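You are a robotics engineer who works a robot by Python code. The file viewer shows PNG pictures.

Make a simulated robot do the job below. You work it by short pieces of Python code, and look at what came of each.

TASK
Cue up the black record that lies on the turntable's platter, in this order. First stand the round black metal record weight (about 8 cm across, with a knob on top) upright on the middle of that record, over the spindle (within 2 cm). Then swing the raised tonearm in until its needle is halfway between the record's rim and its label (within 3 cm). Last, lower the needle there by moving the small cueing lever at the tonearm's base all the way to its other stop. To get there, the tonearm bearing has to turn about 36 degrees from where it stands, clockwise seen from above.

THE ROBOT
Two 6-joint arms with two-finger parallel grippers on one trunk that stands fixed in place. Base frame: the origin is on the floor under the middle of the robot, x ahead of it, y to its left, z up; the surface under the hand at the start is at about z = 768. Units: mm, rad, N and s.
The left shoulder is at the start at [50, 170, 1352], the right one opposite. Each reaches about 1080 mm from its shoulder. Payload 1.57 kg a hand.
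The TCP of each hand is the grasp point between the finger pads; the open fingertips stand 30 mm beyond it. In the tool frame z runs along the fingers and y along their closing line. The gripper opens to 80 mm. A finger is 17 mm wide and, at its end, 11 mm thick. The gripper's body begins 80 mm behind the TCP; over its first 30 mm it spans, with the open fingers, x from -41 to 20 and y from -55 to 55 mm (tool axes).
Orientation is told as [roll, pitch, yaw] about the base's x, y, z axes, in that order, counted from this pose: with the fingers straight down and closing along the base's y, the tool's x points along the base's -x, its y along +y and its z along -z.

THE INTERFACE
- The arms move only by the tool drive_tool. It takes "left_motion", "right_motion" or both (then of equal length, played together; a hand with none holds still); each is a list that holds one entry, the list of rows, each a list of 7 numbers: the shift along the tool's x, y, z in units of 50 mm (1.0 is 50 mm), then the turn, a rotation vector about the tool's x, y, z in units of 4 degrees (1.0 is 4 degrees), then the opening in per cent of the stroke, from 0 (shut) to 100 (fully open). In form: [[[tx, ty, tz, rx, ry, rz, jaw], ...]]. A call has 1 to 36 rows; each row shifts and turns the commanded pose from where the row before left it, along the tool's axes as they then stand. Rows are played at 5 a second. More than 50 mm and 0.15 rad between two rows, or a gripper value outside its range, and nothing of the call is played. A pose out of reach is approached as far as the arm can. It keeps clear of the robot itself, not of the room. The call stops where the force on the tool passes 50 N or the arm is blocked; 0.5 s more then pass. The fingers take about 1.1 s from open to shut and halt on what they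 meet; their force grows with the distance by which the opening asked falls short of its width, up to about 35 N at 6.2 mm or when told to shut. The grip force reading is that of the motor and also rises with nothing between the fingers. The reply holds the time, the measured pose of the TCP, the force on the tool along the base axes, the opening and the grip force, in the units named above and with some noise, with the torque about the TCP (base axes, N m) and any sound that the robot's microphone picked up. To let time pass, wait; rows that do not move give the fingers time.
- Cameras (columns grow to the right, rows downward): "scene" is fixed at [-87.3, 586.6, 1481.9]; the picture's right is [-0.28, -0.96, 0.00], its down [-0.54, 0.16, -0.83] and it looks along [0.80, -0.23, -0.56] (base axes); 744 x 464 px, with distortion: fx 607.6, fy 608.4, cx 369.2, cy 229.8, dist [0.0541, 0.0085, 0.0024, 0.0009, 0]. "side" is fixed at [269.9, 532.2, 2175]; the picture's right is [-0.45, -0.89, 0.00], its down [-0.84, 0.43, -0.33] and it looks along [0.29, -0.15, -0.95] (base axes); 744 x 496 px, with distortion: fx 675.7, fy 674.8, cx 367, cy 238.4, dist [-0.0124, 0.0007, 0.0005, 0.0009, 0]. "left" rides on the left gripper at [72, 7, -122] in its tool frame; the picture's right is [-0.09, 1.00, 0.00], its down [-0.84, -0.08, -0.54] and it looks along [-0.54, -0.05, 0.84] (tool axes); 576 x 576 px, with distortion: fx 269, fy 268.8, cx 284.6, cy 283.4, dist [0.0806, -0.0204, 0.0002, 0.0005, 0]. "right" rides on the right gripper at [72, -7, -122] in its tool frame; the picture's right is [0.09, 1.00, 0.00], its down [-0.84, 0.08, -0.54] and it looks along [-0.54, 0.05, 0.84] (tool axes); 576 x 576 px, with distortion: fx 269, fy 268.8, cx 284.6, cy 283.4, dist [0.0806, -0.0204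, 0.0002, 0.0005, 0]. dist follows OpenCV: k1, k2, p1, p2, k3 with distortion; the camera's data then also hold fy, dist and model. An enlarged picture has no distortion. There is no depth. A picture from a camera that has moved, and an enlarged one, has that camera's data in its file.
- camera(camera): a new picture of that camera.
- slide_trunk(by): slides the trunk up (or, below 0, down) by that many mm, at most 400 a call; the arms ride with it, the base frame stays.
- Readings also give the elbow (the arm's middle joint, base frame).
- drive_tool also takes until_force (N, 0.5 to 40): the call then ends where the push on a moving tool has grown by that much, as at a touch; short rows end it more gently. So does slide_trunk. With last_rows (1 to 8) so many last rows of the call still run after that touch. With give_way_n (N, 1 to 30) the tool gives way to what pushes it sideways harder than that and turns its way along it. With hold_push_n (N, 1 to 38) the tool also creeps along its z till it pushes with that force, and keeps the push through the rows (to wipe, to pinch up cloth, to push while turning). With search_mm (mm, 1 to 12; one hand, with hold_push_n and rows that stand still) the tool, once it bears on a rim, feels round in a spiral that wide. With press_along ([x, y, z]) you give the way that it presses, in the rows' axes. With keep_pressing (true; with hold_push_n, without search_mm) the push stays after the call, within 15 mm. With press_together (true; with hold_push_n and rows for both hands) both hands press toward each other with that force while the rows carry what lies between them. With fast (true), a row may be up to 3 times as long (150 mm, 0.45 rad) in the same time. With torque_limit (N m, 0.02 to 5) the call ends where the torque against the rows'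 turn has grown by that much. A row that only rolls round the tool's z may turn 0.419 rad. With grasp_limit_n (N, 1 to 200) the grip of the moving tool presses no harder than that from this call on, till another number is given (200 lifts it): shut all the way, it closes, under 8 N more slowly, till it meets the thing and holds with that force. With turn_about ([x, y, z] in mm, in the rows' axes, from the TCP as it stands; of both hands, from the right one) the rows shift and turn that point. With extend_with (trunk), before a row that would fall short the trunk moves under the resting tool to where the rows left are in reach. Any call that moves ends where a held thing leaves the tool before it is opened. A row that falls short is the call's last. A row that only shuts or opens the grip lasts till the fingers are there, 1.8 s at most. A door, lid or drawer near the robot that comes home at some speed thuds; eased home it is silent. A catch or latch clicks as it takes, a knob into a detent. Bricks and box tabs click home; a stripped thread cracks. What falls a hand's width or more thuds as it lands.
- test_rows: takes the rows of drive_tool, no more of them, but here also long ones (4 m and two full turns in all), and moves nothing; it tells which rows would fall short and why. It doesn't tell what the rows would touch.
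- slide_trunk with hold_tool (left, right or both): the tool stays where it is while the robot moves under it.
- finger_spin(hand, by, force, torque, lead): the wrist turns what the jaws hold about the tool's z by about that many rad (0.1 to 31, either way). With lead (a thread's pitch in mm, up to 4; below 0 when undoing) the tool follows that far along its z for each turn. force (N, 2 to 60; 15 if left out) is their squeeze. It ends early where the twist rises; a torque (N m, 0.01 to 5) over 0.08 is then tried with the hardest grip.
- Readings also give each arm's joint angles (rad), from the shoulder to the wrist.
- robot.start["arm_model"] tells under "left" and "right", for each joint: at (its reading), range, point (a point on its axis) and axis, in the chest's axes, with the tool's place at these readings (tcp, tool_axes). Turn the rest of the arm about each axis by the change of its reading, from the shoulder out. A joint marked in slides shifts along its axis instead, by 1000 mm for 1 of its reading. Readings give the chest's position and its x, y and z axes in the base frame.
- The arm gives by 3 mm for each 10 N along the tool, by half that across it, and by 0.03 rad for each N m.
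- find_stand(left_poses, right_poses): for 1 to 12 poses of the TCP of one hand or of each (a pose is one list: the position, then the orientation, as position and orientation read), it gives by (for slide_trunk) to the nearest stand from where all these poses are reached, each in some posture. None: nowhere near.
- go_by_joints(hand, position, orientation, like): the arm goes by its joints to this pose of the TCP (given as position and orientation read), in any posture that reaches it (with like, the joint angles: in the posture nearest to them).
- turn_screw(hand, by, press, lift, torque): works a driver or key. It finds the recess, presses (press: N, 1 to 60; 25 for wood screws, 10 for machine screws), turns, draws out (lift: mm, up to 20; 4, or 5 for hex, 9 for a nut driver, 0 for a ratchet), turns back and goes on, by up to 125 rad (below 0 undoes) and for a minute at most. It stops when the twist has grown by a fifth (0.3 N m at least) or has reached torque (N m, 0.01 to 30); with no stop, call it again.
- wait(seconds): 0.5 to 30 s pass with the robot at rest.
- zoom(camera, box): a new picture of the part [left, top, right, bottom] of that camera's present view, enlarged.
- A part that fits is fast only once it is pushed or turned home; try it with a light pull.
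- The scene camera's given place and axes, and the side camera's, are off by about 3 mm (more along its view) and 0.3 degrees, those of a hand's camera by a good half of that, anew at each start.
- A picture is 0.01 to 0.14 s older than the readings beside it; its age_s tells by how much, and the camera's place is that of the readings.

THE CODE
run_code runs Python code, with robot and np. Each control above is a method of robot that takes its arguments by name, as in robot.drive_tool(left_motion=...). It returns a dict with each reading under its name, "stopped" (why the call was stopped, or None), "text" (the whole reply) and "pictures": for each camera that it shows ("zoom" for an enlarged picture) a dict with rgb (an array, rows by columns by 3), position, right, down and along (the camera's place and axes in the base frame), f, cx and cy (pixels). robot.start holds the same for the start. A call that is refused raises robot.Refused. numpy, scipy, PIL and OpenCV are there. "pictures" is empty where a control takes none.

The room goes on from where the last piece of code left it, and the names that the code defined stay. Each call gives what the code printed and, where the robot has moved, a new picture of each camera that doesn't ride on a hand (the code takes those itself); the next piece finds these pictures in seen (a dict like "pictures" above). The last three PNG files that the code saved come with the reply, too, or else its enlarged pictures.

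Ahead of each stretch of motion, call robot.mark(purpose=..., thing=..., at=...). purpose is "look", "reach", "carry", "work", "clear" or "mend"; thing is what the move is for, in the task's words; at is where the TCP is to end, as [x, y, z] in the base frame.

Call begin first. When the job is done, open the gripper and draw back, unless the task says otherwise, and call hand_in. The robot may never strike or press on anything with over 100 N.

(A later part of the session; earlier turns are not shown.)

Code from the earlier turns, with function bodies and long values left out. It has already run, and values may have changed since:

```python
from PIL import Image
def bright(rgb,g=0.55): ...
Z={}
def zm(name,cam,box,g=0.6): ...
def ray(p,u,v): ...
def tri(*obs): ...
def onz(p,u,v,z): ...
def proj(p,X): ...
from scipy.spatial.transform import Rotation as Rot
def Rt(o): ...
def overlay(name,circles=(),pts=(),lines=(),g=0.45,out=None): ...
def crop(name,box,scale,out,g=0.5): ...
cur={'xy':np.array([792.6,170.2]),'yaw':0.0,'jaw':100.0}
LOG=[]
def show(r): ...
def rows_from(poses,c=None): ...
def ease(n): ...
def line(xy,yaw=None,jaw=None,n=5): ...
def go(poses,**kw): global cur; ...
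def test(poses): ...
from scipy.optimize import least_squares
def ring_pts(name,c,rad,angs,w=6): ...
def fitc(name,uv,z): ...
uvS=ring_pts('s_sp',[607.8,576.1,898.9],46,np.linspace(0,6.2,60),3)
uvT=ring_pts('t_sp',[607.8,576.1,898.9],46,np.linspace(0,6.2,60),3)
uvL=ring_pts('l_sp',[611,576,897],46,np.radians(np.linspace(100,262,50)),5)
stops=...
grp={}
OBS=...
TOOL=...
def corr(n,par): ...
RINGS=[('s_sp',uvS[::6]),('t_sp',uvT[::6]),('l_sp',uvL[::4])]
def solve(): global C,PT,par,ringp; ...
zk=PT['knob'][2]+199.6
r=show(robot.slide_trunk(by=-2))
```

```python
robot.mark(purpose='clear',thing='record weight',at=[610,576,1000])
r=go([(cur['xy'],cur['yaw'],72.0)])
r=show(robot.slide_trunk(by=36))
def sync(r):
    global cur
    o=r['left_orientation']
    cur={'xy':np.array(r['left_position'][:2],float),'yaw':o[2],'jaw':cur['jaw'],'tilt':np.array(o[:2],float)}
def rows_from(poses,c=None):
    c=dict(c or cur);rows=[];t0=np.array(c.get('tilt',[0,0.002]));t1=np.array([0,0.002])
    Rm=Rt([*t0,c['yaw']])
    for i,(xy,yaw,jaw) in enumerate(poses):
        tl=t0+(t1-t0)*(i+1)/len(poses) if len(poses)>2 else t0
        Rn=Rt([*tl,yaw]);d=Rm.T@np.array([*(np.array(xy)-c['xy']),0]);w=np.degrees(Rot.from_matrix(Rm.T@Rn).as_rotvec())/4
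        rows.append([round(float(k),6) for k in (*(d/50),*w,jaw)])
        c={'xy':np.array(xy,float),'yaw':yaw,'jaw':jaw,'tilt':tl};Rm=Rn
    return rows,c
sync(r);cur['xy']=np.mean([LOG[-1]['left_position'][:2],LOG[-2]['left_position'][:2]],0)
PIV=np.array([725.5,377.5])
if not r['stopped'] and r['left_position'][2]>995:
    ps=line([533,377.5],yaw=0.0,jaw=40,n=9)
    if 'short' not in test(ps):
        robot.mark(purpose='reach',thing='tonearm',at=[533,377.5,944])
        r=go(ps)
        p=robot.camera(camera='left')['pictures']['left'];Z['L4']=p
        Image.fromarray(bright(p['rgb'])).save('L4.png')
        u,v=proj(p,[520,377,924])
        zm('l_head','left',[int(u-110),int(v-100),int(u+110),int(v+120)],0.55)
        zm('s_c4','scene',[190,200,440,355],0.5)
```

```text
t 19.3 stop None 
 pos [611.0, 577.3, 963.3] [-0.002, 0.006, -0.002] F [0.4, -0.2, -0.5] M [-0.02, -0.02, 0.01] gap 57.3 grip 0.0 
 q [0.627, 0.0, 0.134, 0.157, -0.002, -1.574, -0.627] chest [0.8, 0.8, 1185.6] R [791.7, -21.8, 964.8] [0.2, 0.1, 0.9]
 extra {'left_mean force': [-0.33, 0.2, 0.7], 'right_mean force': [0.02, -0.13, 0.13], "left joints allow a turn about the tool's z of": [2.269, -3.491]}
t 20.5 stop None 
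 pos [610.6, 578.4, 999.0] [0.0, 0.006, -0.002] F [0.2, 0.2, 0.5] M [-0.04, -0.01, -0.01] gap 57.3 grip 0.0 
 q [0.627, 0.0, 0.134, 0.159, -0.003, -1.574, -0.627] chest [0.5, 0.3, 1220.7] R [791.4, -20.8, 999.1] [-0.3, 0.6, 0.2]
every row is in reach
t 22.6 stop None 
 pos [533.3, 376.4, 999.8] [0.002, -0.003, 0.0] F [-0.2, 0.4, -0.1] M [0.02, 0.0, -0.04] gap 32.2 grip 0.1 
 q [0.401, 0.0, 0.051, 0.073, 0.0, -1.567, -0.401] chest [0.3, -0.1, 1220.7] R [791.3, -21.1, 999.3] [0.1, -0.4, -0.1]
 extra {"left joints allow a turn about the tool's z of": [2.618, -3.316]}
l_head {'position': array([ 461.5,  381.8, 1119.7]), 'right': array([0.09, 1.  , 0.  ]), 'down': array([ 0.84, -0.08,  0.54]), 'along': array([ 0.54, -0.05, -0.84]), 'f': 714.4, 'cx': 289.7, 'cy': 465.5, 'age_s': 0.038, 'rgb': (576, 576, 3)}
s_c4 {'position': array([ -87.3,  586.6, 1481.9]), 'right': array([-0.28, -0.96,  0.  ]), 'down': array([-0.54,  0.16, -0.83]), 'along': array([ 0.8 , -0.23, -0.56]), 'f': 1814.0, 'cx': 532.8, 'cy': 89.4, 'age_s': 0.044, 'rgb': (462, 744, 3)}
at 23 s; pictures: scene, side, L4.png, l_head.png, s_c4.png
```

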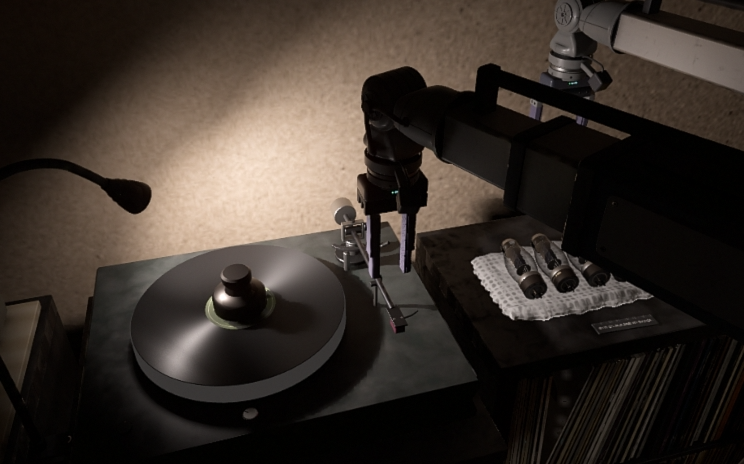

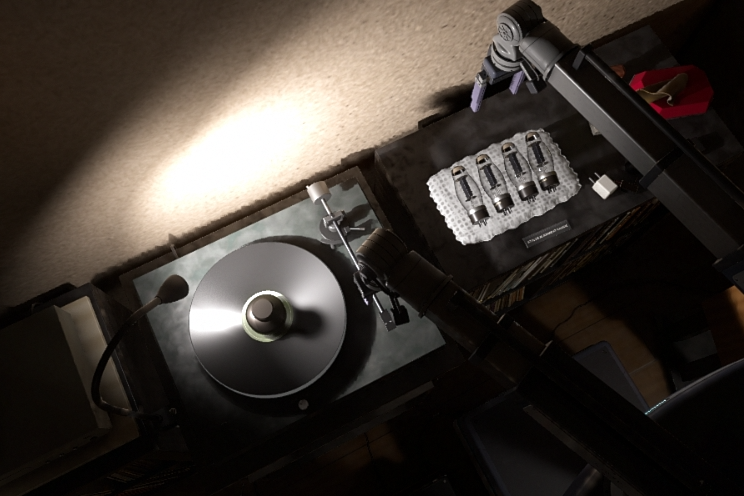

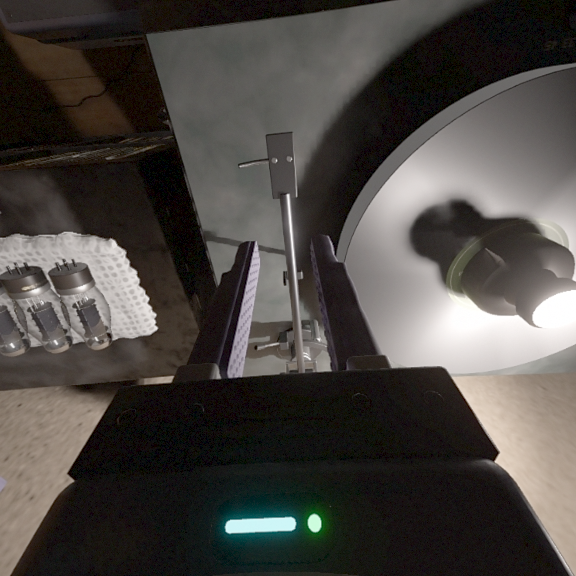

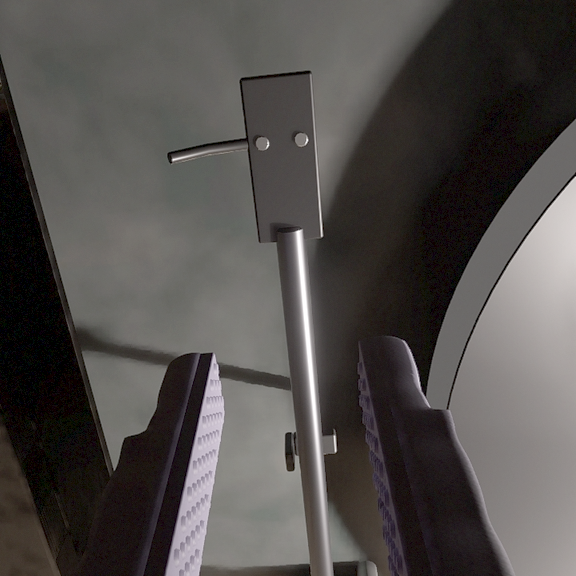

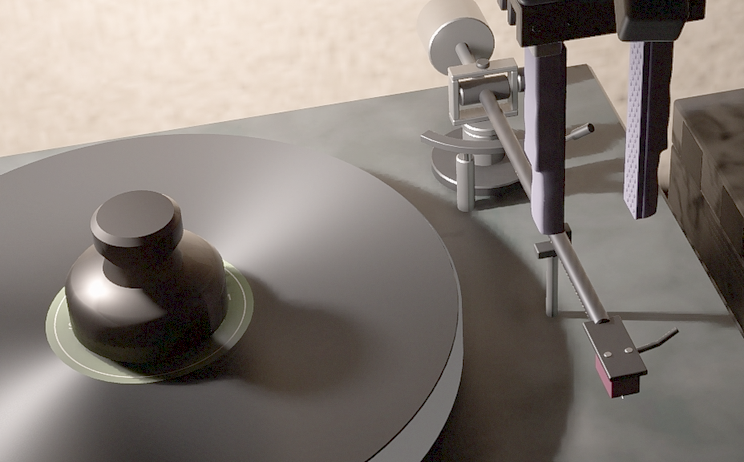

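```python
stops['L4']=(np.array([533.3,376.4,999.6]),[0.002,-0.003,0]);grp['l_head']=('L','L4');grp['s_c4']=('S',None)
OBS['scr1'].append(('l_head',301,140));OBS['scr2'].append(('l_head',262,144))
OBS['lifttip']=[('s_head',504,205),('t_head',478,311),('l_head',169,158)]
solve()
print('weight knob',onz(C['s_c4'],136,212,956))
PIV=PT['bear'][:2]
def ony(p,u,v,y):
    o,d=ray(p,u,v);return o+d*(y-o[1])/d[1]
ya=(PT['scr1'][1]+PT['scr2'][1])/2
N=ony(C['s_head'],398,339,ya);print('needle',N)
print('tube end',tri((C['s_head'],357,192),(C['t_head'],359,294),(C['l_head'],290,229)))
print('tube w',onz(C['l_head'],283,300,923),onz(C['l_head'],308,298,923))
print('rest',tri((C['s_head'],226,40),(C['t_head'],210,84),(C['l_head'],337,453)))
L=PIV[0]-N[0]
for a in (33,34,35,36,37,38):
    t=np.radians(a);n=PIV+L*np.array([-np.cos(t),np.sin(t)]);print(a,n,np.linalg.norm(n-ringp[:2]))
print('rim',[np.linalg.norm(onz(C['t_rec'],*u,ringp[2])-ringp[:3]) for u in [(271,235),(621,230),(446,63),(446,408)]],'label',np.linalg.norm(onz(C['t_sp'],528,250,ringp[2])-ringp[:3]))
```

```text
rms 0.8601942746242336 max 7.914000209518491
S [ 0.83 -0.4   2.82] [-2.57 -1.61 -3.51]
T [-0.72 -1.25  4.74] [-0.55 -0.44  0.44]
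L [ 0.1  -0.33 -3.21] [-0.16 -1.05  1.57]
R [0.21 2.17 0.96] [-2.2  -0.34  0.9 ]
L0 [-0.79  0.21 -0.57] [0.19 0.09 0.34]
R0 [0.27 0.08 0.1 ] [ 0.04 -0.18 -0.11]
L1 [ 0.53 -0.03 -0.03] [-0.01 -0.1   0.  ]
L2 [ 0.59 -0.02  0.2 ] [-0.02 -0.07  0.01]
L3 [-0.24 -0.01  0.35] [-0.16 -0.   -0.7 ]
L4 [-0.27 -0.09  0.  ] [-0.02  0.06 -0.01]
corner [886.43 198.81 766.9 ]
sptop [610.66 576.08 909.22]
bear [725.52 377.47 932.01]
tip [678.58 329.59 910.33]
root [702.15 351.99 881.79]
collar [686.08 336.87 901.45]
scr1 [488.6  382.59 925.7 ]
scr2 [488.64 372.59 925.62]
knob [810.17 130.22 828.03]
blkA [707.   353.93 888.94]
blkB [695.9  353.89 889.15]
barend [696.65 420.09 911.47]
plinth [809.64 289.35 861.55]
lifttip [488.63 349.49 932.24]
ring [610.77 575.94 894.87  45.65]
weight knob [611.22 575.55 956.  ]
needle [479.61 377.59 905.6 ]
tube end (array([510.81, 377.79, 924.35]), array([0.14, 0.06, 0.1 ]))
tube w [530.95 373.83 923.  ] [531.02 381.07 923.  ]
rest (array([593.78, 386.4 , 907.93]), array([0.41, 0.12, 0.43]))
33 [519.28 511.4 ] 111.9573278395357
34 [521.65 514.98] 107.96985344545234
35 [524.08 518.52] 103.9779497551181
36 [526.58 522.01] 99.98237507887532
37 [529.13 525.46] 95.98396410162876
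38 [531.74 528.87] 91.9836443513447
rim [np.float64(148.88607272142053), np.float64(150.30985285196462), np.float64(149.99726969576002), np.float64(150.2658223684549)] label 49.75743018056696
at 23 s; pictures: none, as the robot has not moved
```

```python
r=show(robot.slide_trunk(by=-56))
if not r['stopped']:
    r=go([(cur['xy'],cur['yaw'],0.0)],grasp_limit_n=4)
    p=robot.camera(camera='left')['pictures']['left']
    u,v=proj(p,[525,377,924])
    zm('l_head2','left',[int(u-110),int(v-120),int(u+110),int(v+100)],0.55)
    zm('s_h2','scene',[345,260,435,350],0.5)
```

```text
t 23.9 stop None 
 pos [533.5, 376.0, 944.2] [0.0, -0.001, -0.001] F [-0.3, -0.4, 0.4] M [0.01, 0.0, 0.01] gap 32.2 grip 0.1 
 q [0.403, 0.0, 0.051, 0.073, 0.002, -1.567, -0.403] chest [1.1, 0.4, 1165.1] R [789.8, -20.1, 944.6] [0.2, 0.5, 0.7]
t 25.9 stop None 
 pos [532.3, 377.6, 944.9] [0.001, 0.001, -0.001] F [-1.5, 3.5, 0.1] M [0.03, -0.04, -0.14] gap 8.2 grip 9.4 
 q [0.405, 0.0, 0.052, 0.073, -0.002, -1.571, -0.405] chest [1.1, 0.8, 1165.0] R [789.8, -19.8, 944.5] [-0.1, -0.2, 0.4]
 extra {'left_mean force': [-0.04, 1.06, 0.12], 'right_mean force': [0.03, 0.13, 0.16], "left joints allow a turn about the tool's z of": [2.618, -3.316]}
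l_head2 {'position': array([ 462.5,  385.7, 1066.3]), 'right': array([0.09, 1.  , 0.  ]), 'down': array([ 0.84, -0.08,  0.54]), 'along': array([ 0.54, -0.05, -0.84]), 'f': 715.1, 'cx': 302.5, 'cy': 422.3, 'age_s': 0.051, 'rgb': (576, 576, 3)}
s_h2 {'position': array([ -87.3,  586.6, 1481.9]), 'right': array([-0.28, -0.96,  0.  ]), 'down': array([-0.54,  0.16, -0.83]), 'along': array([ 0.8 , -0.23, -0.56]), 'f': 3133.9, 'cx': 264.8, 'cy': -155.3, 'age_s': 0.057, 'rgb': (462, 744, 3)}
at 26 s; pictures: scene, side, l_head2.png, s_h2.png
```

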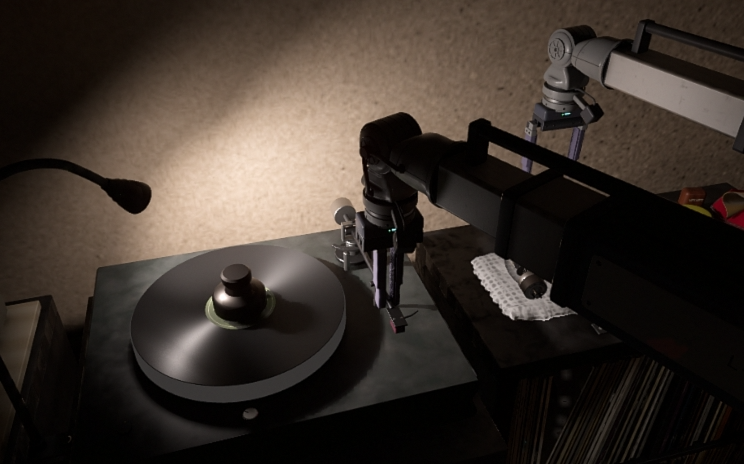

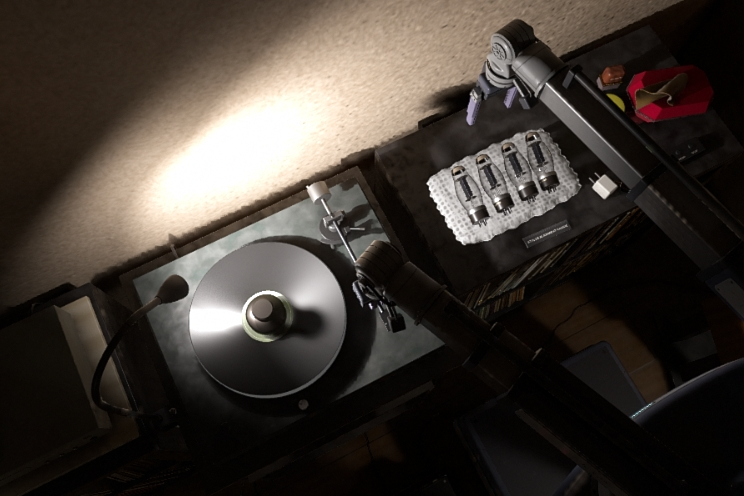

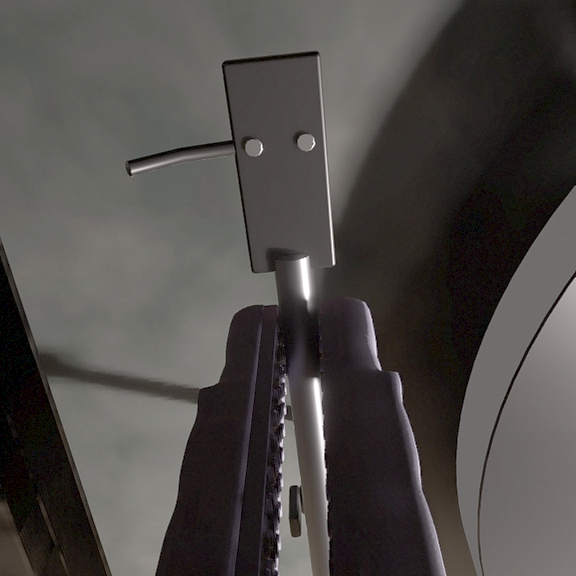

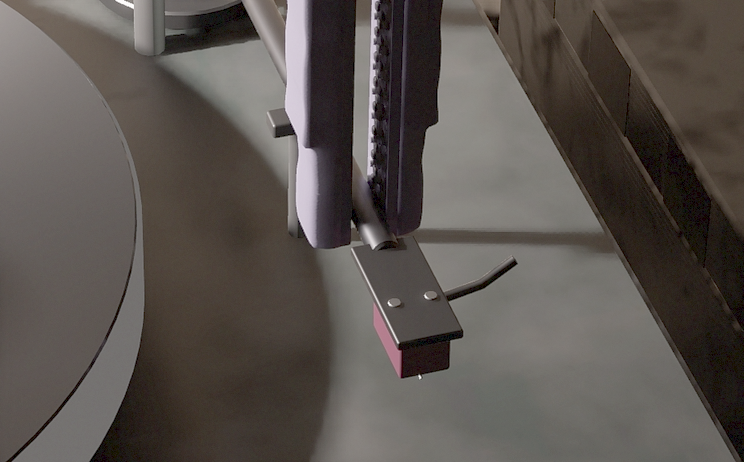

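```python
rad=192.5;c0=cur['xy'].copy()
ps=[(c0+rad*np.array([1-np.cos(t),np.sin(t)]),-t,0.0) for t in np.radians(36.1)*ease(18)]
if 'short' not in test(ps):
    robot.mark(purpose='work',thing='tonearm',at=[float(ps[-1][0][0]),float(ps[-1][0][1]),944])
    r=go(ps,until_force=14)
    p=robot.camera(camera='left')['pictures']['left'];Z['L5']=p
    Image.fromarray(bright(p['rgb'])).save('L5.png')
    zm('s_h3','scene',[200,200,440,380],0.5)
```

```text
every row is in reach
t 31.6 stop None 
 pos [568.7, 490.0, 944.4] [-0.001, 0.003, -0.627] F [-2.4, 0.9, 0.5] M [0.0, -0.02, 0.06] gap 8.2 grip 26.9 
 q [0.552, 0.0, 0.094, 0.115, -0.002, -1.573, -1.178] chest [1.1, 0.7, 1165.0] R [789.7, -19.9, 944.6] [0.1, -0.1, 0.2]
 extra {"left joints allow a turn about the tool's z of": [1.745, -4.189]}
s_h3 {'position': array([ -87.3,  586.6, 1481.9]), 'right': array([-0.28, -0.96,  0.  ]), 'down': array([-0.54,  0.16, -0.83]), 'along': array([ 0.8 , -0.23, -0.56]), 'f': 1567.7, 'cx': 498.2, 'cy': 76.7, 'age_s': 0.044, 'rgb': (462, 744, 3)}
at 32 s; pictures: scene, side, L5.png, s_h3.png
```

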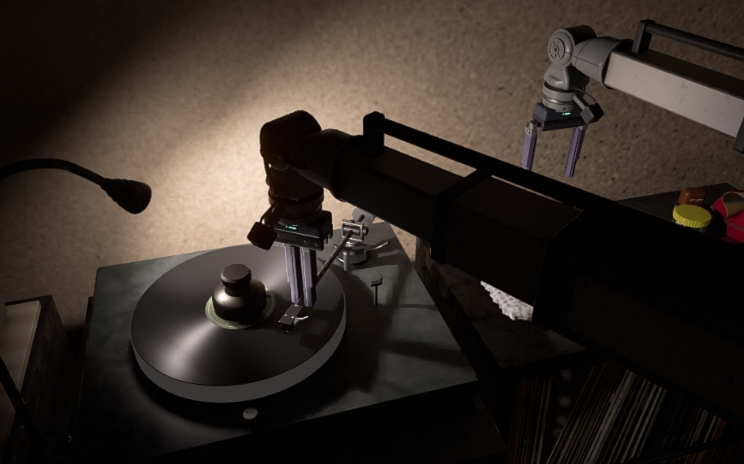

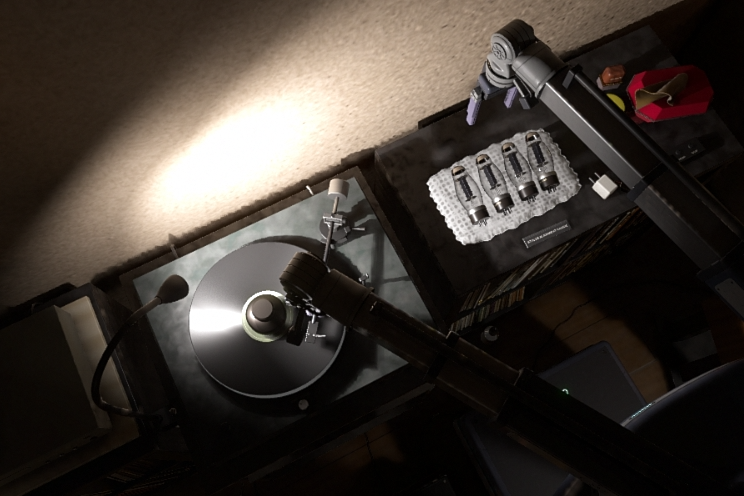

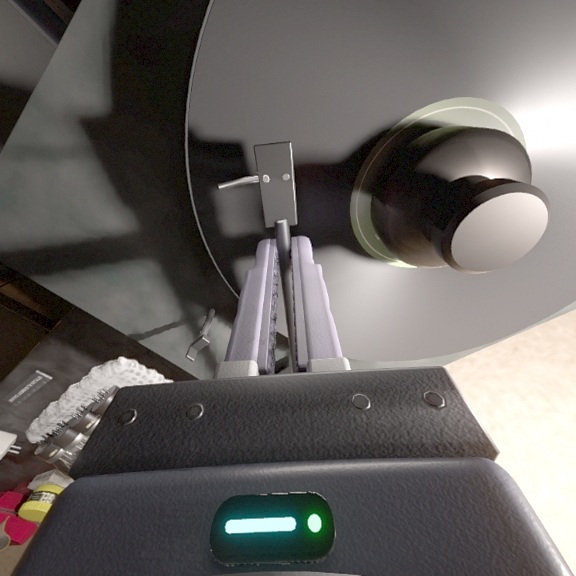

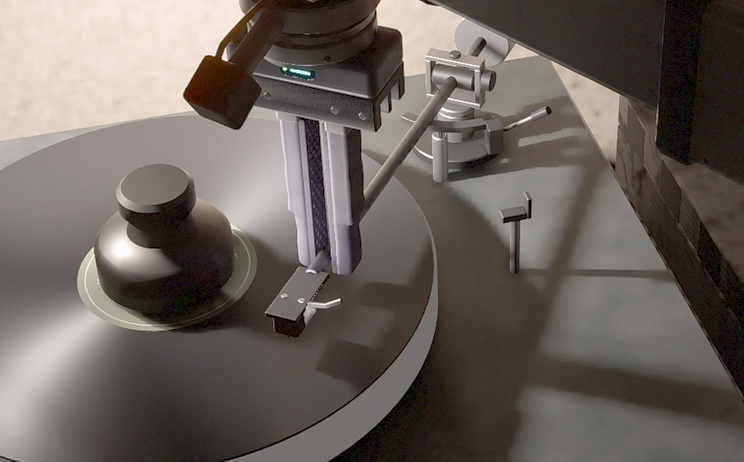

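```python
def cz(n):
    grp[n]=('S' if n[0]=='s' else 'T' if n[0]=='t' else 'L',None);p=corr(n,par);del grp[n];return p
a=onz(cz('s_h3'),284,295,925.7);b=onz(cz('s_h3'),301,300,925.7);m=(a+b)[:2]/2
d=(m-PIV)/np.linalg.norm(m-PIV);print(m,np.linalg.norm(m-PIV),np.degrees(np.arctan2(d[1],-d[0])),np.linalg.norm(PIV+L*d-ringp[:2]))
zm('s_lev2','scene',[330,215,400,275],0.5)
zm('t_lev2','side',[315,205,375,250],0.5)
v=PT['tip']-PT['root'];print(v,np.linalg.norm(v),np.degrees(np.arctan2(v[2],-v[0])),np.hypot(v[0],v[2]),np.degrees(np.arctan2(v[2],-v[1])),np.hypot(v[1],v[2]),np.degrees(np.arctan2(v[2],np.hypot(v[0],v[1]))))
pr=robot.camera(camera='right')['pictures']['right'];print(proj(pr,PT['root']));Image.fromarray(bright(pr['rgb'])).save('R5.png')
```

```text
[533.41 516.35] 237.05249434169863 35.86508829409595 100.52160968922983
s_lev2 {'position': array([ -87.3,  586.6, 1481.9]), 'right': array([-0.28, -0.96,  0.  ]), 'down': array([-0.54,  0.16, -0.83]), 'along': array([ 0.8 , -0.23, -0.56]), 'f': 4688.2, 'cx': 404.1, 'cy': 113.7, 'age_s': 0.044, 'rgb': (462, 744, 3)}
t_lev2 {'position': array([ 269.9,  532.2, 2175. ]), 'right': array([-0.45, -0.89,  0.  ]), 'down': array([-0.84,  0.43, -0.33]), 'along': array([ 0.29, -0.15, -0.95]), 'f': 7505.9, 'cx': 616.5, 'cy': 371.2, 'age_s': 0.032, 'rgb': (500, 744, 3)}
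[-23.57 -22.4   28.54] 43.26806736447789 50.45060274452938 37.015512115656534 51.86862577395821 36.285122613317434 41.273165660207056
[788.   172.77]
at 32 s; pictures: s_lev2.png, t_lev2.png, R5.png
```

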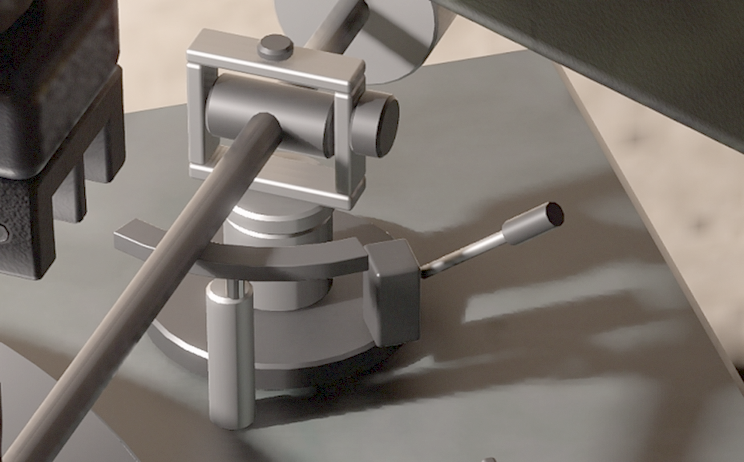

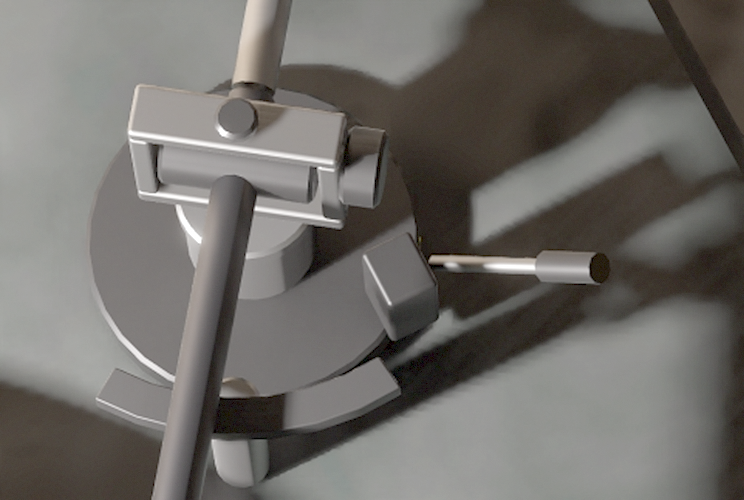

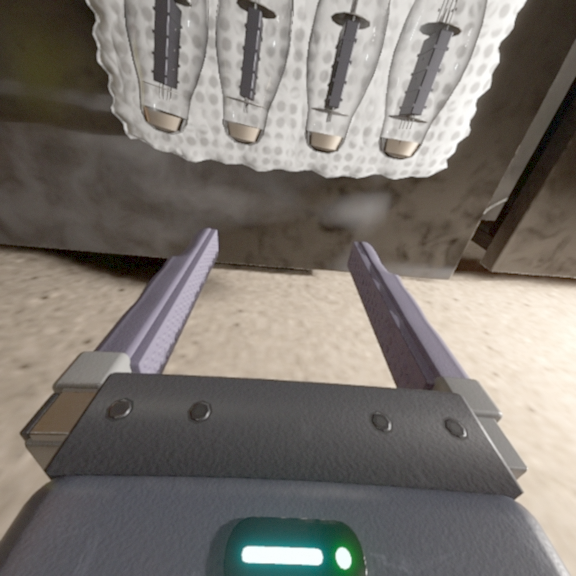

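```python
robot.mark(purpose='clear',thing='tonearm',at=[569,490,976])
r=go([(cur['xy'],cur['yaw'],36.0)])
r=show(robot.slide_trunk(by=32))
if not r['stopped'] and r['left_position'][2]>972:
    ps=line([690.7,336.3],yaw=np.radians(15),jaw=0.0,n=12)
    ps[0]=(ps[0][0],ps[0][1],36.0)
    if 'short' not in test(ps):
        robot.mark(purpose='reach',thing='cueing lever',at=[690.5,335.3,944])
        r=go(ps,grasp_limit_n=200)
        p=robot.camera(camera='left')['pictures']['left'];Z['L6']=p
        u,v=proj(p,[690,340,900])
        zm('l_lev3','left',[int(u-70),int(v-60),int(u+80),int(v+90)],0.55)
        zm('s_lev3','scene',[270,200,450,340],0.5)
```

```text
t 32.4 stop None 
 pos [569.1, 489.5, 944.3] [-0.001, 0.003, -0.627] F [0.8, 0.6, -0.4] M [0.01, 0.03, 0.01] gap 29.3 grip 0.1 
 q [0.552, 0.0, 0.094, 0.115, -0.002, -1.573, -1.178] chest [1.2, 0.5, 1165.0] R [789.9, -20.1, 944.4] [-0.4, 0.5, 0.1]
 extra {'left_mean force': [-0.37, 0.45, 0.08], 'right_mean force': [-0.23, 0.34, 0.5], "left joints allow a turn about the tool's z of": [1.745, -4.189]}
t 33.5 stop None 
 pos [568.4, 489.3, 975.5] [-0.001, 0.003, -0.627] F [0.0, 0.3, 0.4] M [0.01, 0.03, -0.02] gap 29.3 grip 0.1 
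 q [0.552, 0.0, 0.094, 0.115, -0.002, -1.573, -1.178] chest [1.7, 0.2, 1196.3] R [789.3, -19.7, 976.4] [0.6, 0.8, 0.6]
every row is in reach
t 36.4 stop None 
 pos [690.3, 336.6, 976.7] [0.002, 0.003, 0.265] F [0.1, 0.3, 0.2] M [0.01, 0.01, 0.0] gap 0.0 grip 25.8 
 q [0.253, 0.0, 0.12, 0.141, -0.002, -1.573, 0.012] chest [1.8, -0.0, 1196.3] R [789.4, -19.9, 976.3] [-0.3, 0.9, -0.1]
 extra {"left joints allow a turn about the tool's z of": [2.967, -2.967]}
l_lev3 {'position': array([ 619.6,  323.7, 1098. ]), 'right': array([-0.17,  0.98,  0.  ]), 'down': array([0.83, 0.14, 0.54]), 'along': array([ 0.53,  0.09, -0.84]), 'f': 1040.0, 'cx': 252.3, 'cy': 464.1, 'age_s': 0.041, 'rgb': (576, 576, 3)}
s_lev3 {'position': array([ -87.3,  586.6, 1481.9]), 'right': array([-0.28, -0.96,  0.  ]), 'down': array([-0.54,  0.16, -0.83]), 'along': array([ 0.8 , -0.23, -0.56]), 'f': 2011.6, 'cx': 402.4, 'cy': 98.4, 'age_s': 0.047, 'rgb': (462, 744, 3)}
at 36 s; pictures: scene, side, l_lev3.png, s_lev3.png
```

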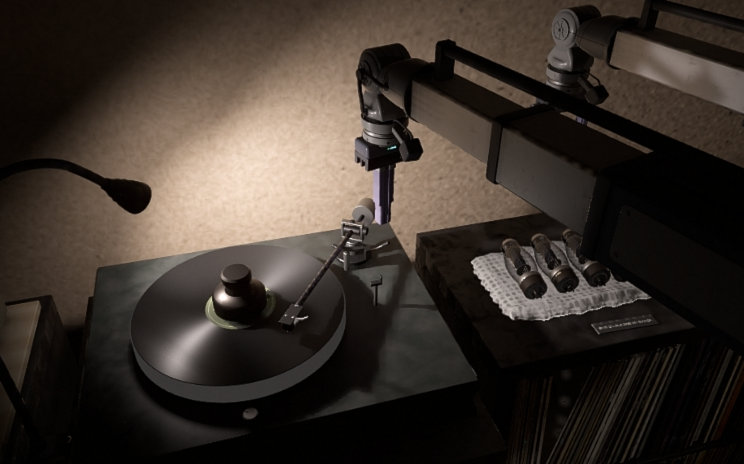

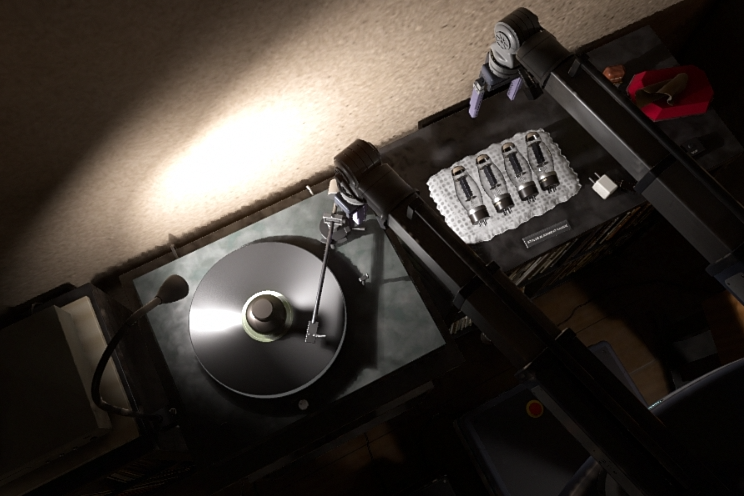

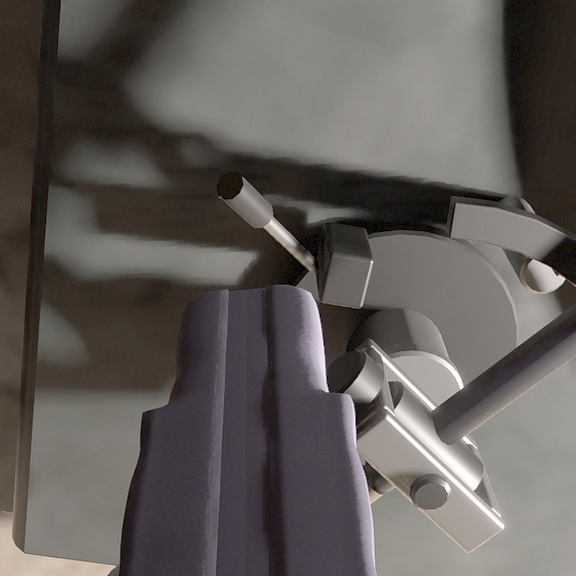

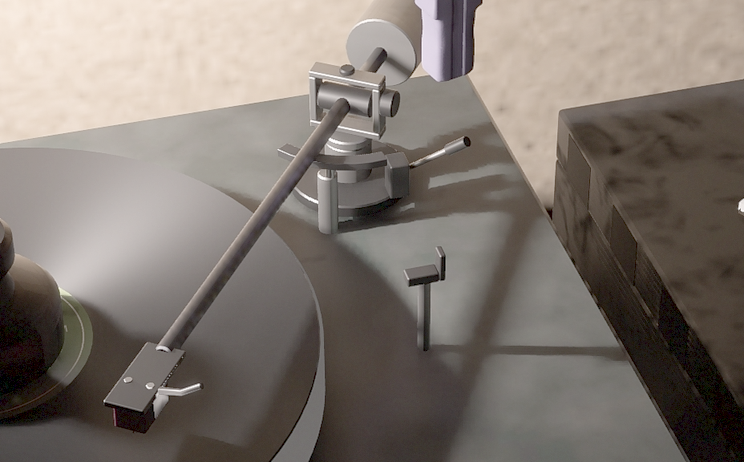

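```python
c=cz('l_lev3')
print('tip',onz(c,230,186,910.3),'blkB',onz(c,328,254,889.1),'blkA',onz(c,322,301,889),'bear',onz(c,432,495,932))
print('finger front edge',[onz(c,*u,946.3) for u in [(195,297),(229,290),(248,289),(268,287),(300,289)]], 'sides',onz(c,177,350,954),onz(c,323,335,954))
print('side knob',onz(c,330,380,921))
print(tri((c,248,289),(cz('s_lev3'),457,77)))
zm('s_n0','scene',[268,295,328,340],0.45)
```

```text
tip [678.02 330.03 910.3 ] blkB [695.74 353.76 889.1 ] blkA [706.62 354.75 889.  ] bear [725.09 378.16 932.  ]
finger front edge [array([685.28, 326.14, 946.3 ]), array([683.18, 331.3 , 946.3 ]), array([682.49, 334.25, 946.3 ]), array([681.62, 337.32, 946.3 ]), array([681.09, 342.4 , 946.3 ])] sides [691.22 324.5  954.  ] [684.81 346.46 954.  ]
side knob [709.16 354.99 921.  ]
(array([682.35, 334.11, 946.44]), array([0.15, 0.15]))
s_n0 {'position': array([ -87.3,  586.6, 1481.9]), 'right': array([-0.28, -0.96,  0.  ]), 'down': array([-0.54,  0.16, -0.83]), 'along': array([ 0.8 , -0.23, -0.56]), 'f': 6256.6, 'cx': 1103.4, 'cy': -668.2, 'age_s': 0.047, 'rgb': (462, 744, 3)}
at 36 s; pictures: s_n0.png
```

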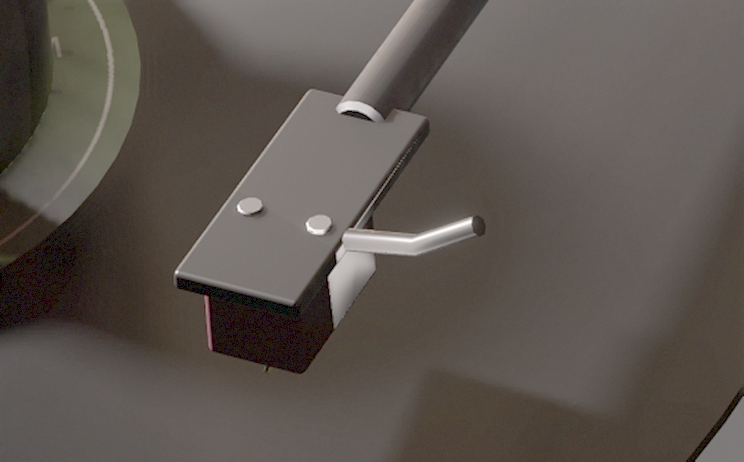

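```python
r=show(robot.slide_trunk(by=-30))
robot.mark(purpose='work',thing='cueing lever',at=[690.5,336,914])
if not r['stopped']:
    r=show(robot.slide_trunk(by=-32,until_force=5))
def lookl(k):
    p=robot.camera(camera='left')['pictures']['left']
    u,v=proj(p,[685,338,890])
    zm('l_lev%d'%k,'left',[int(u-70),int(v-70),int(u+80),int(v+80)],0.55)
    zm('s_lev%d'%k,'scene',[330,215,400,285],0.5)
    zm('s_n%d'%k,'scene',[268,295,328,340],0.45)
lookl(4)
```

```text
t 37.3 stop None 
 pos [691.7, 334.8, 944.4] [0.002, 0.003, 0.265] F [0.4, 0.5, -0.2] M [0.03, 0.05, -0.02] gap 0.0 grip 25.8 
 q [0.251, 0.0, 0.12, 0.141, -0.002, -1.573, 0.012] chest [1.2, 0.8, 1166.1] R [790.2, -20.0, 946.1] [0.3, 0.8, 0.3]
t 40.0 stop the force on the tool changed by as much as was asked; the commanded pose is now the measured one 
 pos [691.3, 335.8, 915.0] [0.003, 0.003, 0.265] F [1.0, 0.5, 2.8] M [0.05, 0.01, 0.02] gap 0.0 grip 26.1 
 q [0.251, 0.0, 0.12, 0.14, -0.003, -1.571, 0.012] chest [2.1, 0.8, 1136.8] R [792.1, -20.8, 914.4] [-1.1, 0.3, 0.6]
l_lev4 {'position': array([ 619.2,  323.3, 1036.6]), 'right': array([-0.17,  0.99,  0.  ]), 'down': array([0.83, 0.14, 0.54]), 'along': array([ 0.53,  0.1 , -0.84]), 'f': 1041.1, 'cx': 252.3, 'cy': 418.7, 'age_s': 0.053, 'rgb': (576, 576, 3)}
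s_lev4 {'position': array([ -87.3,  586.6, 1481.9]), 'right': array([-0.28, -0.96,  0.  ]), 'down': array([-0.54,  0.16, -0.83]), 'along': array([ 0.8 , -0.23, -0.56]), 'f': 4018.5, 'cx': 399.6, 'cy': 97.6, 'age_s': 0.026, 'rgb': (462, 744, 3)}
s_n4 {'position': array([ -87.3,  586.6, 1481.9]), 'right': array([-0.28, -0.96,  0.  ]), 'down': array([-0.54,  0.16, -0.83]), 'along': array([ 0.8 , -0.23, -0.56]), 'f': 6256.6, 'cx': 1103.4, 'cy': -668.2, 'age_s': 0.026, 'rgb': (462, 744, 3)}
at 40 s; pictures: scene, side, l_lev4.png, s_lev4.png, s_n4.png
```

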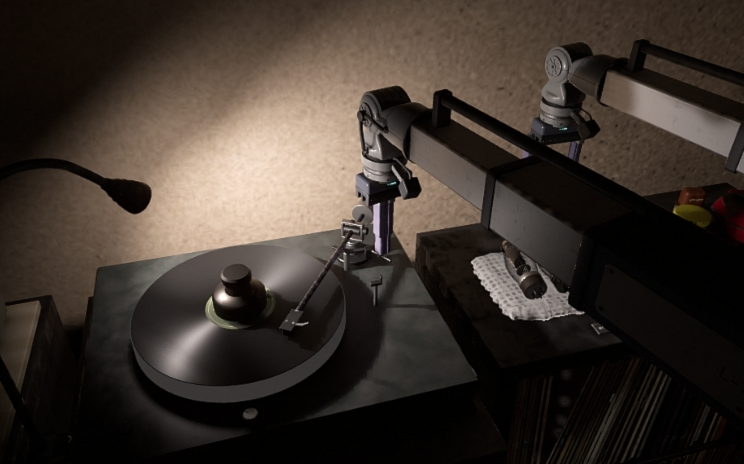

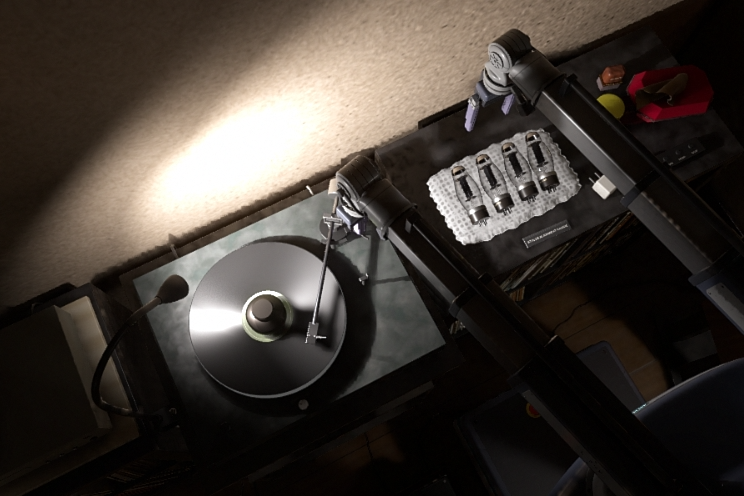

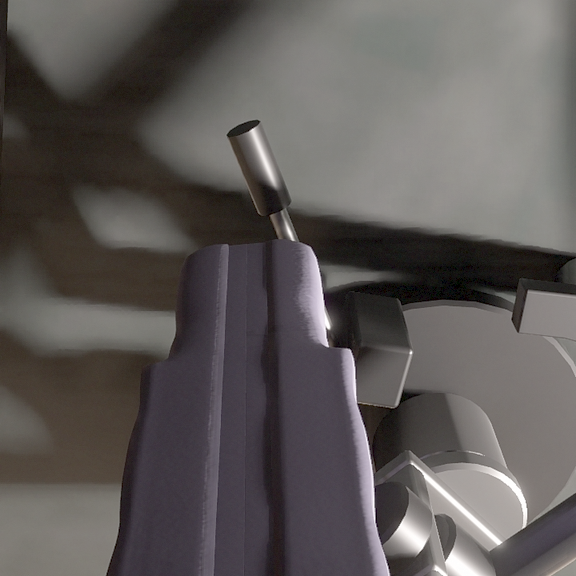

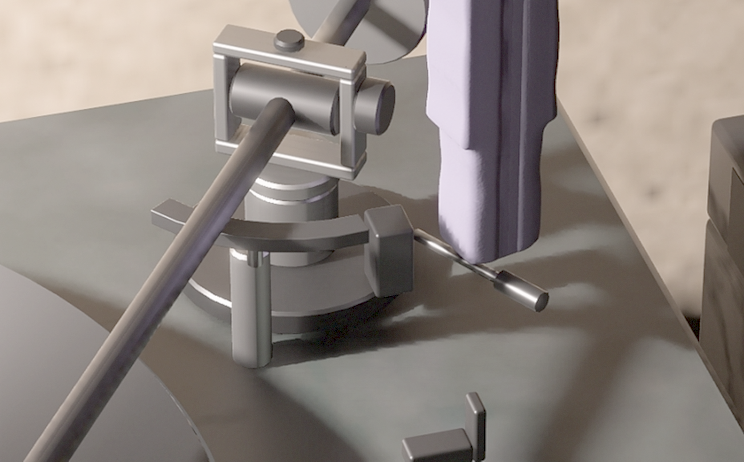

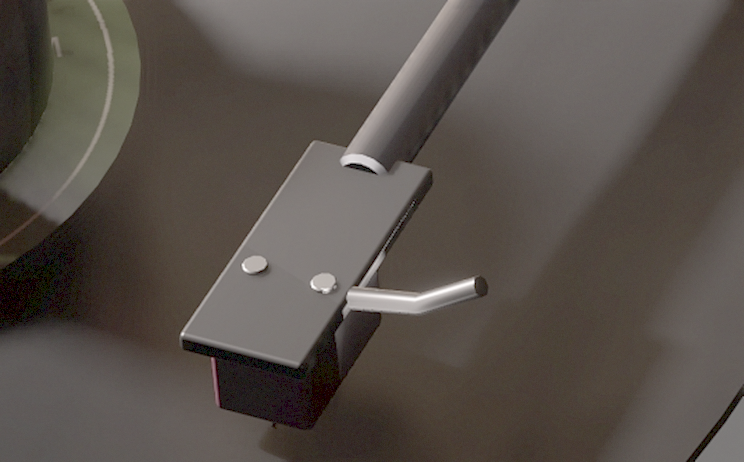

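```python
X,e=tri((cz('l_lev4'),243,129),(cz('s_lev4'),542,302));v=X-PT['root'];print(X,e,v,np.linalg.norm(v),np.degrees(np.arctan2(v[2],-v[0])))
X=ony(cz('s_lev4'),542,302,PT['tip'][1]);print(X)
def oncyl(p,u,v,rad):
    o,d=ray(p,u,v);a=d[:2]@d[:2];b=2*(o[:2]-PIV)@d[:2];c=(o[:2]-PIV)@(o[:2]-PIV)-rad**2
    return o+d*(-b-np.sqrt(b*b-4*a*c))/(2*a)
for n,uv in [('s_n0',(266,371)),('s_n4',(274,427))]:
    n_=oncyl(cz(n),*uv,L);print(n,n_,np.linalg.norm(n_[:2]-ringp[:2]))
print('bar end',oncyl(cz('s_lev4'),151,211,np.linalg.norm(PT['barend'][:2]-PIV)),oncyl(cz('s_lev2'),113,233,np.linalg.norm(PT['barend'][:2]-PIV)))
print(LOG[-1]['text'])
```

```text
[664.86 330.01 883.83] [0.28 0.28] [-37.29 -21.99   2.04] 43.33442734256669 3.1289734535008984
[665.25 329.59 883.37]
s_n0 [526.05 521.28 905.58] 100.8207381738868
s_n4 [525.84 520.99 895.6 ] 101.16040913764779
bar end [696.86 420.24 907.14] [696.99 420.32 910.41]
t: 40.0
left_position: [691.3, 335.8, 915.0]
left_orientation: [0.003, 0.003, 0.265]
left_contact_force: [1.0, 0.5, 2.8]
left_moment: [0.05, 0.01, 0.02]
left_finger_gap: 0.0
left_grip_force: 26.1
left_joint angles: [0.251, 0.0, 0.12, 0.14, -0.003, -1.571, 0.012]
left_elbow: [594.3, 308.4, 1136.9]
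right_position: [792.1, -20.8, 914.4]
right_orientation: [-0.001, 0.001, -0.001]
right_contact_force: [-1.1, 0.3, 0.6]
right_moment: [0.01, -0.01, 0.02]
right_finger_gap: 79.6
right_grip_force: 0.1
right_joint angles: [-0.199, 0.0, 0.148, 0.208, 0.0, -1.573, 0.199]
right_elbow: [692.2, -40.9, 1138.0]
trunk travel left (down, up): [-642.0, 328.0]
chest position: [2.1, 0.8, 1136.8]
chest axes: [[1.0, 0.0, -0.0008], [0.0, 1.0, -0.0005], [0.0008, 0.0005, 1.0]]
stopped: the force on the tool changed by as much as was asked; the commanded pose is now the measured one
at 40 s; pictures: none, as the robot has not moved
```

```python
r=show(robot.slide_trunk(by=-1.5,until_force=7))
lookl(5)
```

```text
t 41.0 stop the force on the tool changed by as much as was asked; the commanded pose is now the measured one 
 pos [691.7, 335.0, 915.0] [0.003, 0.003, 0.265] F [0.5, 0.3, 7.9] M [0.06, -0.02, 0.0] gap 0.0 grip 26.4 
 q [0.251, 0.0, 0.12, 0.141, -0.003, -1.573, 0.012] chest [0.4, -0.6, 1134.3] R [790.7, -20.0, 914.5] [-0.5, 1.2, -0.4]
l_lev5 {'position': array([ 619.2,  322.2, 1036.9]), 'right': array([-0.17,  0.98,  0.  ]), 'down': array([0.83, 0.14, 0.54]), 'along': array([ 0.53,  0.1 , -0.84]), 'f': 1040.6, 'cx': 248.6, 'cy': 414.8, 'age_s': 0.051, 'rgb': (576, 576, 3)}
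s_lev5 {'position': array([ -87.3,  586.6, 1481.9]), 'right': array([-0.28, -0.96,  0.  ]), 'down': array([-0.54,  0.16, -0.83]), 'along': array([ 0.8 , -0.23, -0.56]), 'f': 4018.5, 'cx': 399.6, 'cy': 97.6, 'age_s': 0.057, 'rgb': (462, 744, 3)}
s_n5 {'position': array([ -87.3,  586.6, 1481.9]), 'right': array([-0.28, -0.96,  0.  ]), 'down': array([-0.54,  0.16, -0.83]), 'along': array([ 0.8 , -0.23, -0.56]), 'f': 6256.6, 'cx': 1103.4, 'cy': -668.2, 'age_s': 0.057, 'rgb': (462, 744, 3)}
at 41 s; pictures: scene, side, l_lev5.png, s_lev5.png, s_n5.png
```

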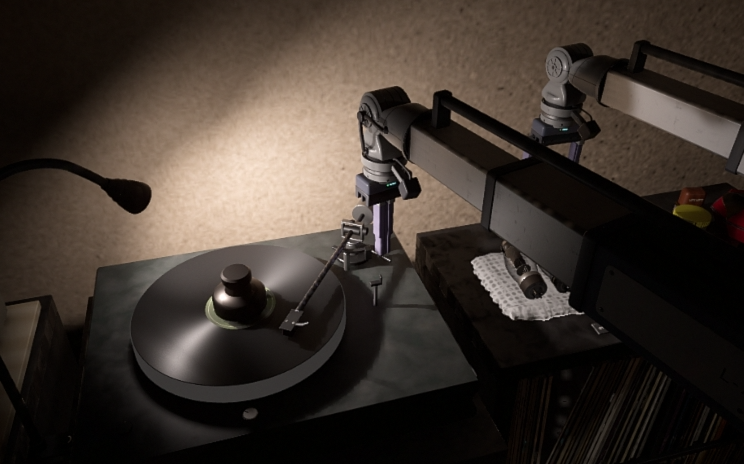

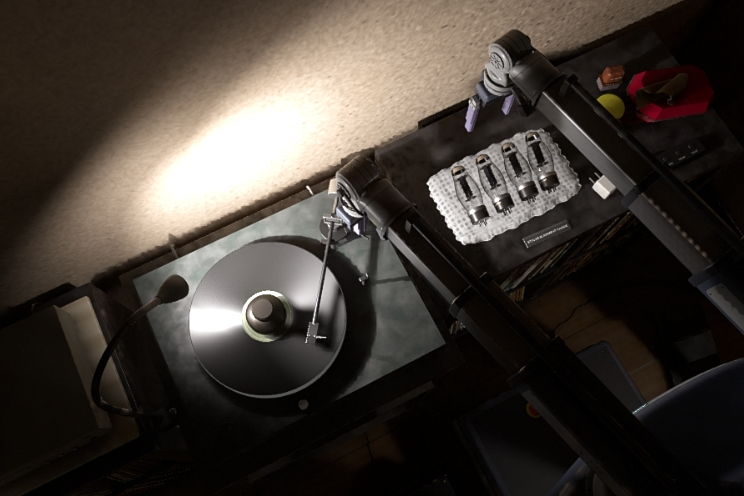

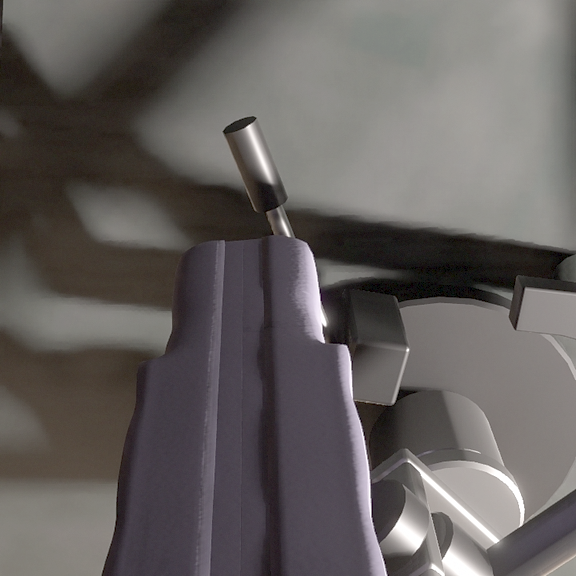

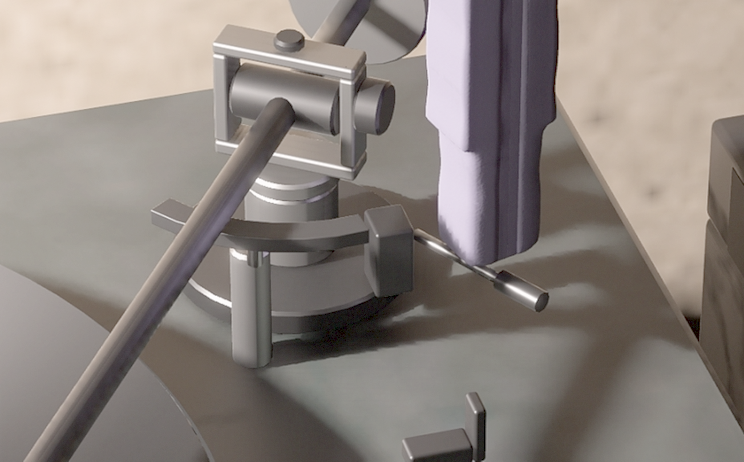

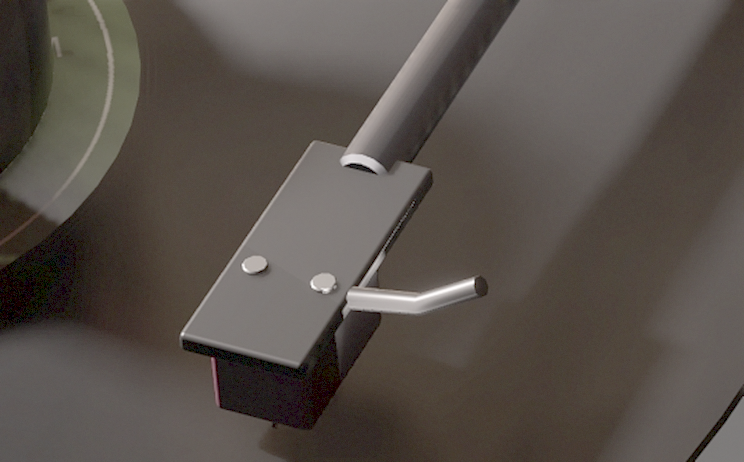

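```python
robot.mark(purpose='clear',thing='cueing lever',at=[691,335,1075])
r=show(robot.slide_trunk(by=160))
r=show(robot.drive_tool(left_motion=[[[0,0,0,0,0,0,100]]]))
zm('s_lev6','scene',[330,215,400,285],0.5)
zm('s_n6','scene',[268,295,328,340],0.45)
zm('t_end','side',[170,170,420,410],0.6)
```

```text
t 43.4 stop None 
 pos [691.1, 336.8, 1075.3] [0.002, 0.003, 0.265] F [0.1, -0.6, 0.3] M [-0.01, -0.03, 0.03] gap 0.0 grip 25.8 
 q [0.253, 0.0, 0.12, 0.141, -0.002, -1.573, 0.012] chest [0.5, 1.0, 1294.6] R [792.6, -20.8, 1074.2] [-0.9, -0.1, -0.9]
t 45.0 stop None 
 pos [690.6, 336.7, 1075.5] [0.0, 0.005, 0.266] F [-0.2, -0.2, 0.8] M [-0.01, -0.03, 0.01] gap 80.2 grip 0.0 
 q [0.253, 0.0, 0.12, 0.141, -0.002, -1.576, 0.012] chest [0.3, 1.0, 1294.7] R [792.4, -20.8, 1074.3] [-0.5, -0.1, -0.3]
 extra {'left_mean force': [-0.07, -0.32, 0.0], 'right_mean force': [0.04, 0.05, -0.15], "left joints allow a turn about the tool's z of": [2.967, -2.967]}
s_lev6 {'position': array([ -87.3,  586.6, 1481.9]), 'right': array([-0.28, -0.96,  0.  ]), 'down': array([-0.54,  0.16, -0.83]), 'along': array([ 0.8 , -0.23, -0.56]), 'f': 4018.5, 'cx': 399.6, 'cy': 97.6, 'age_s': 0.038, 'rgb': (462, 744, 3)}
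s_n6 {'position': array([ -87.3,  586.6, 1481.9]), 'right': array([-0.28, -0.96,  0.  ]), 'down': array([-0.54,  0.16, -0.83]), 'along': array([ 0.8 , -0.23, -0.56]), 'f': 6256.6, 'cx': 1103.4, 'cy': -668.2, 'age_s': 0.038, 'rgb': (462, 744, 3)}
t_end {'position': array([ 269.9,  532.2, 2175. ]), 'right': array([-0.45, -0.89,  0.  ]), 'down': array([-0.84,  0.43, -0.33]), 'along': array([ 0.29, -0.15, -0.95]), 'f': 1403.7, 'cx': 522.1, 'cy': 142.6, 'age_s': 0.026, 'rgb': (500, 744, 3)}
at 45 s; pictures: scene, side, s_lev6.png, s_n6.png, t_end.png
```

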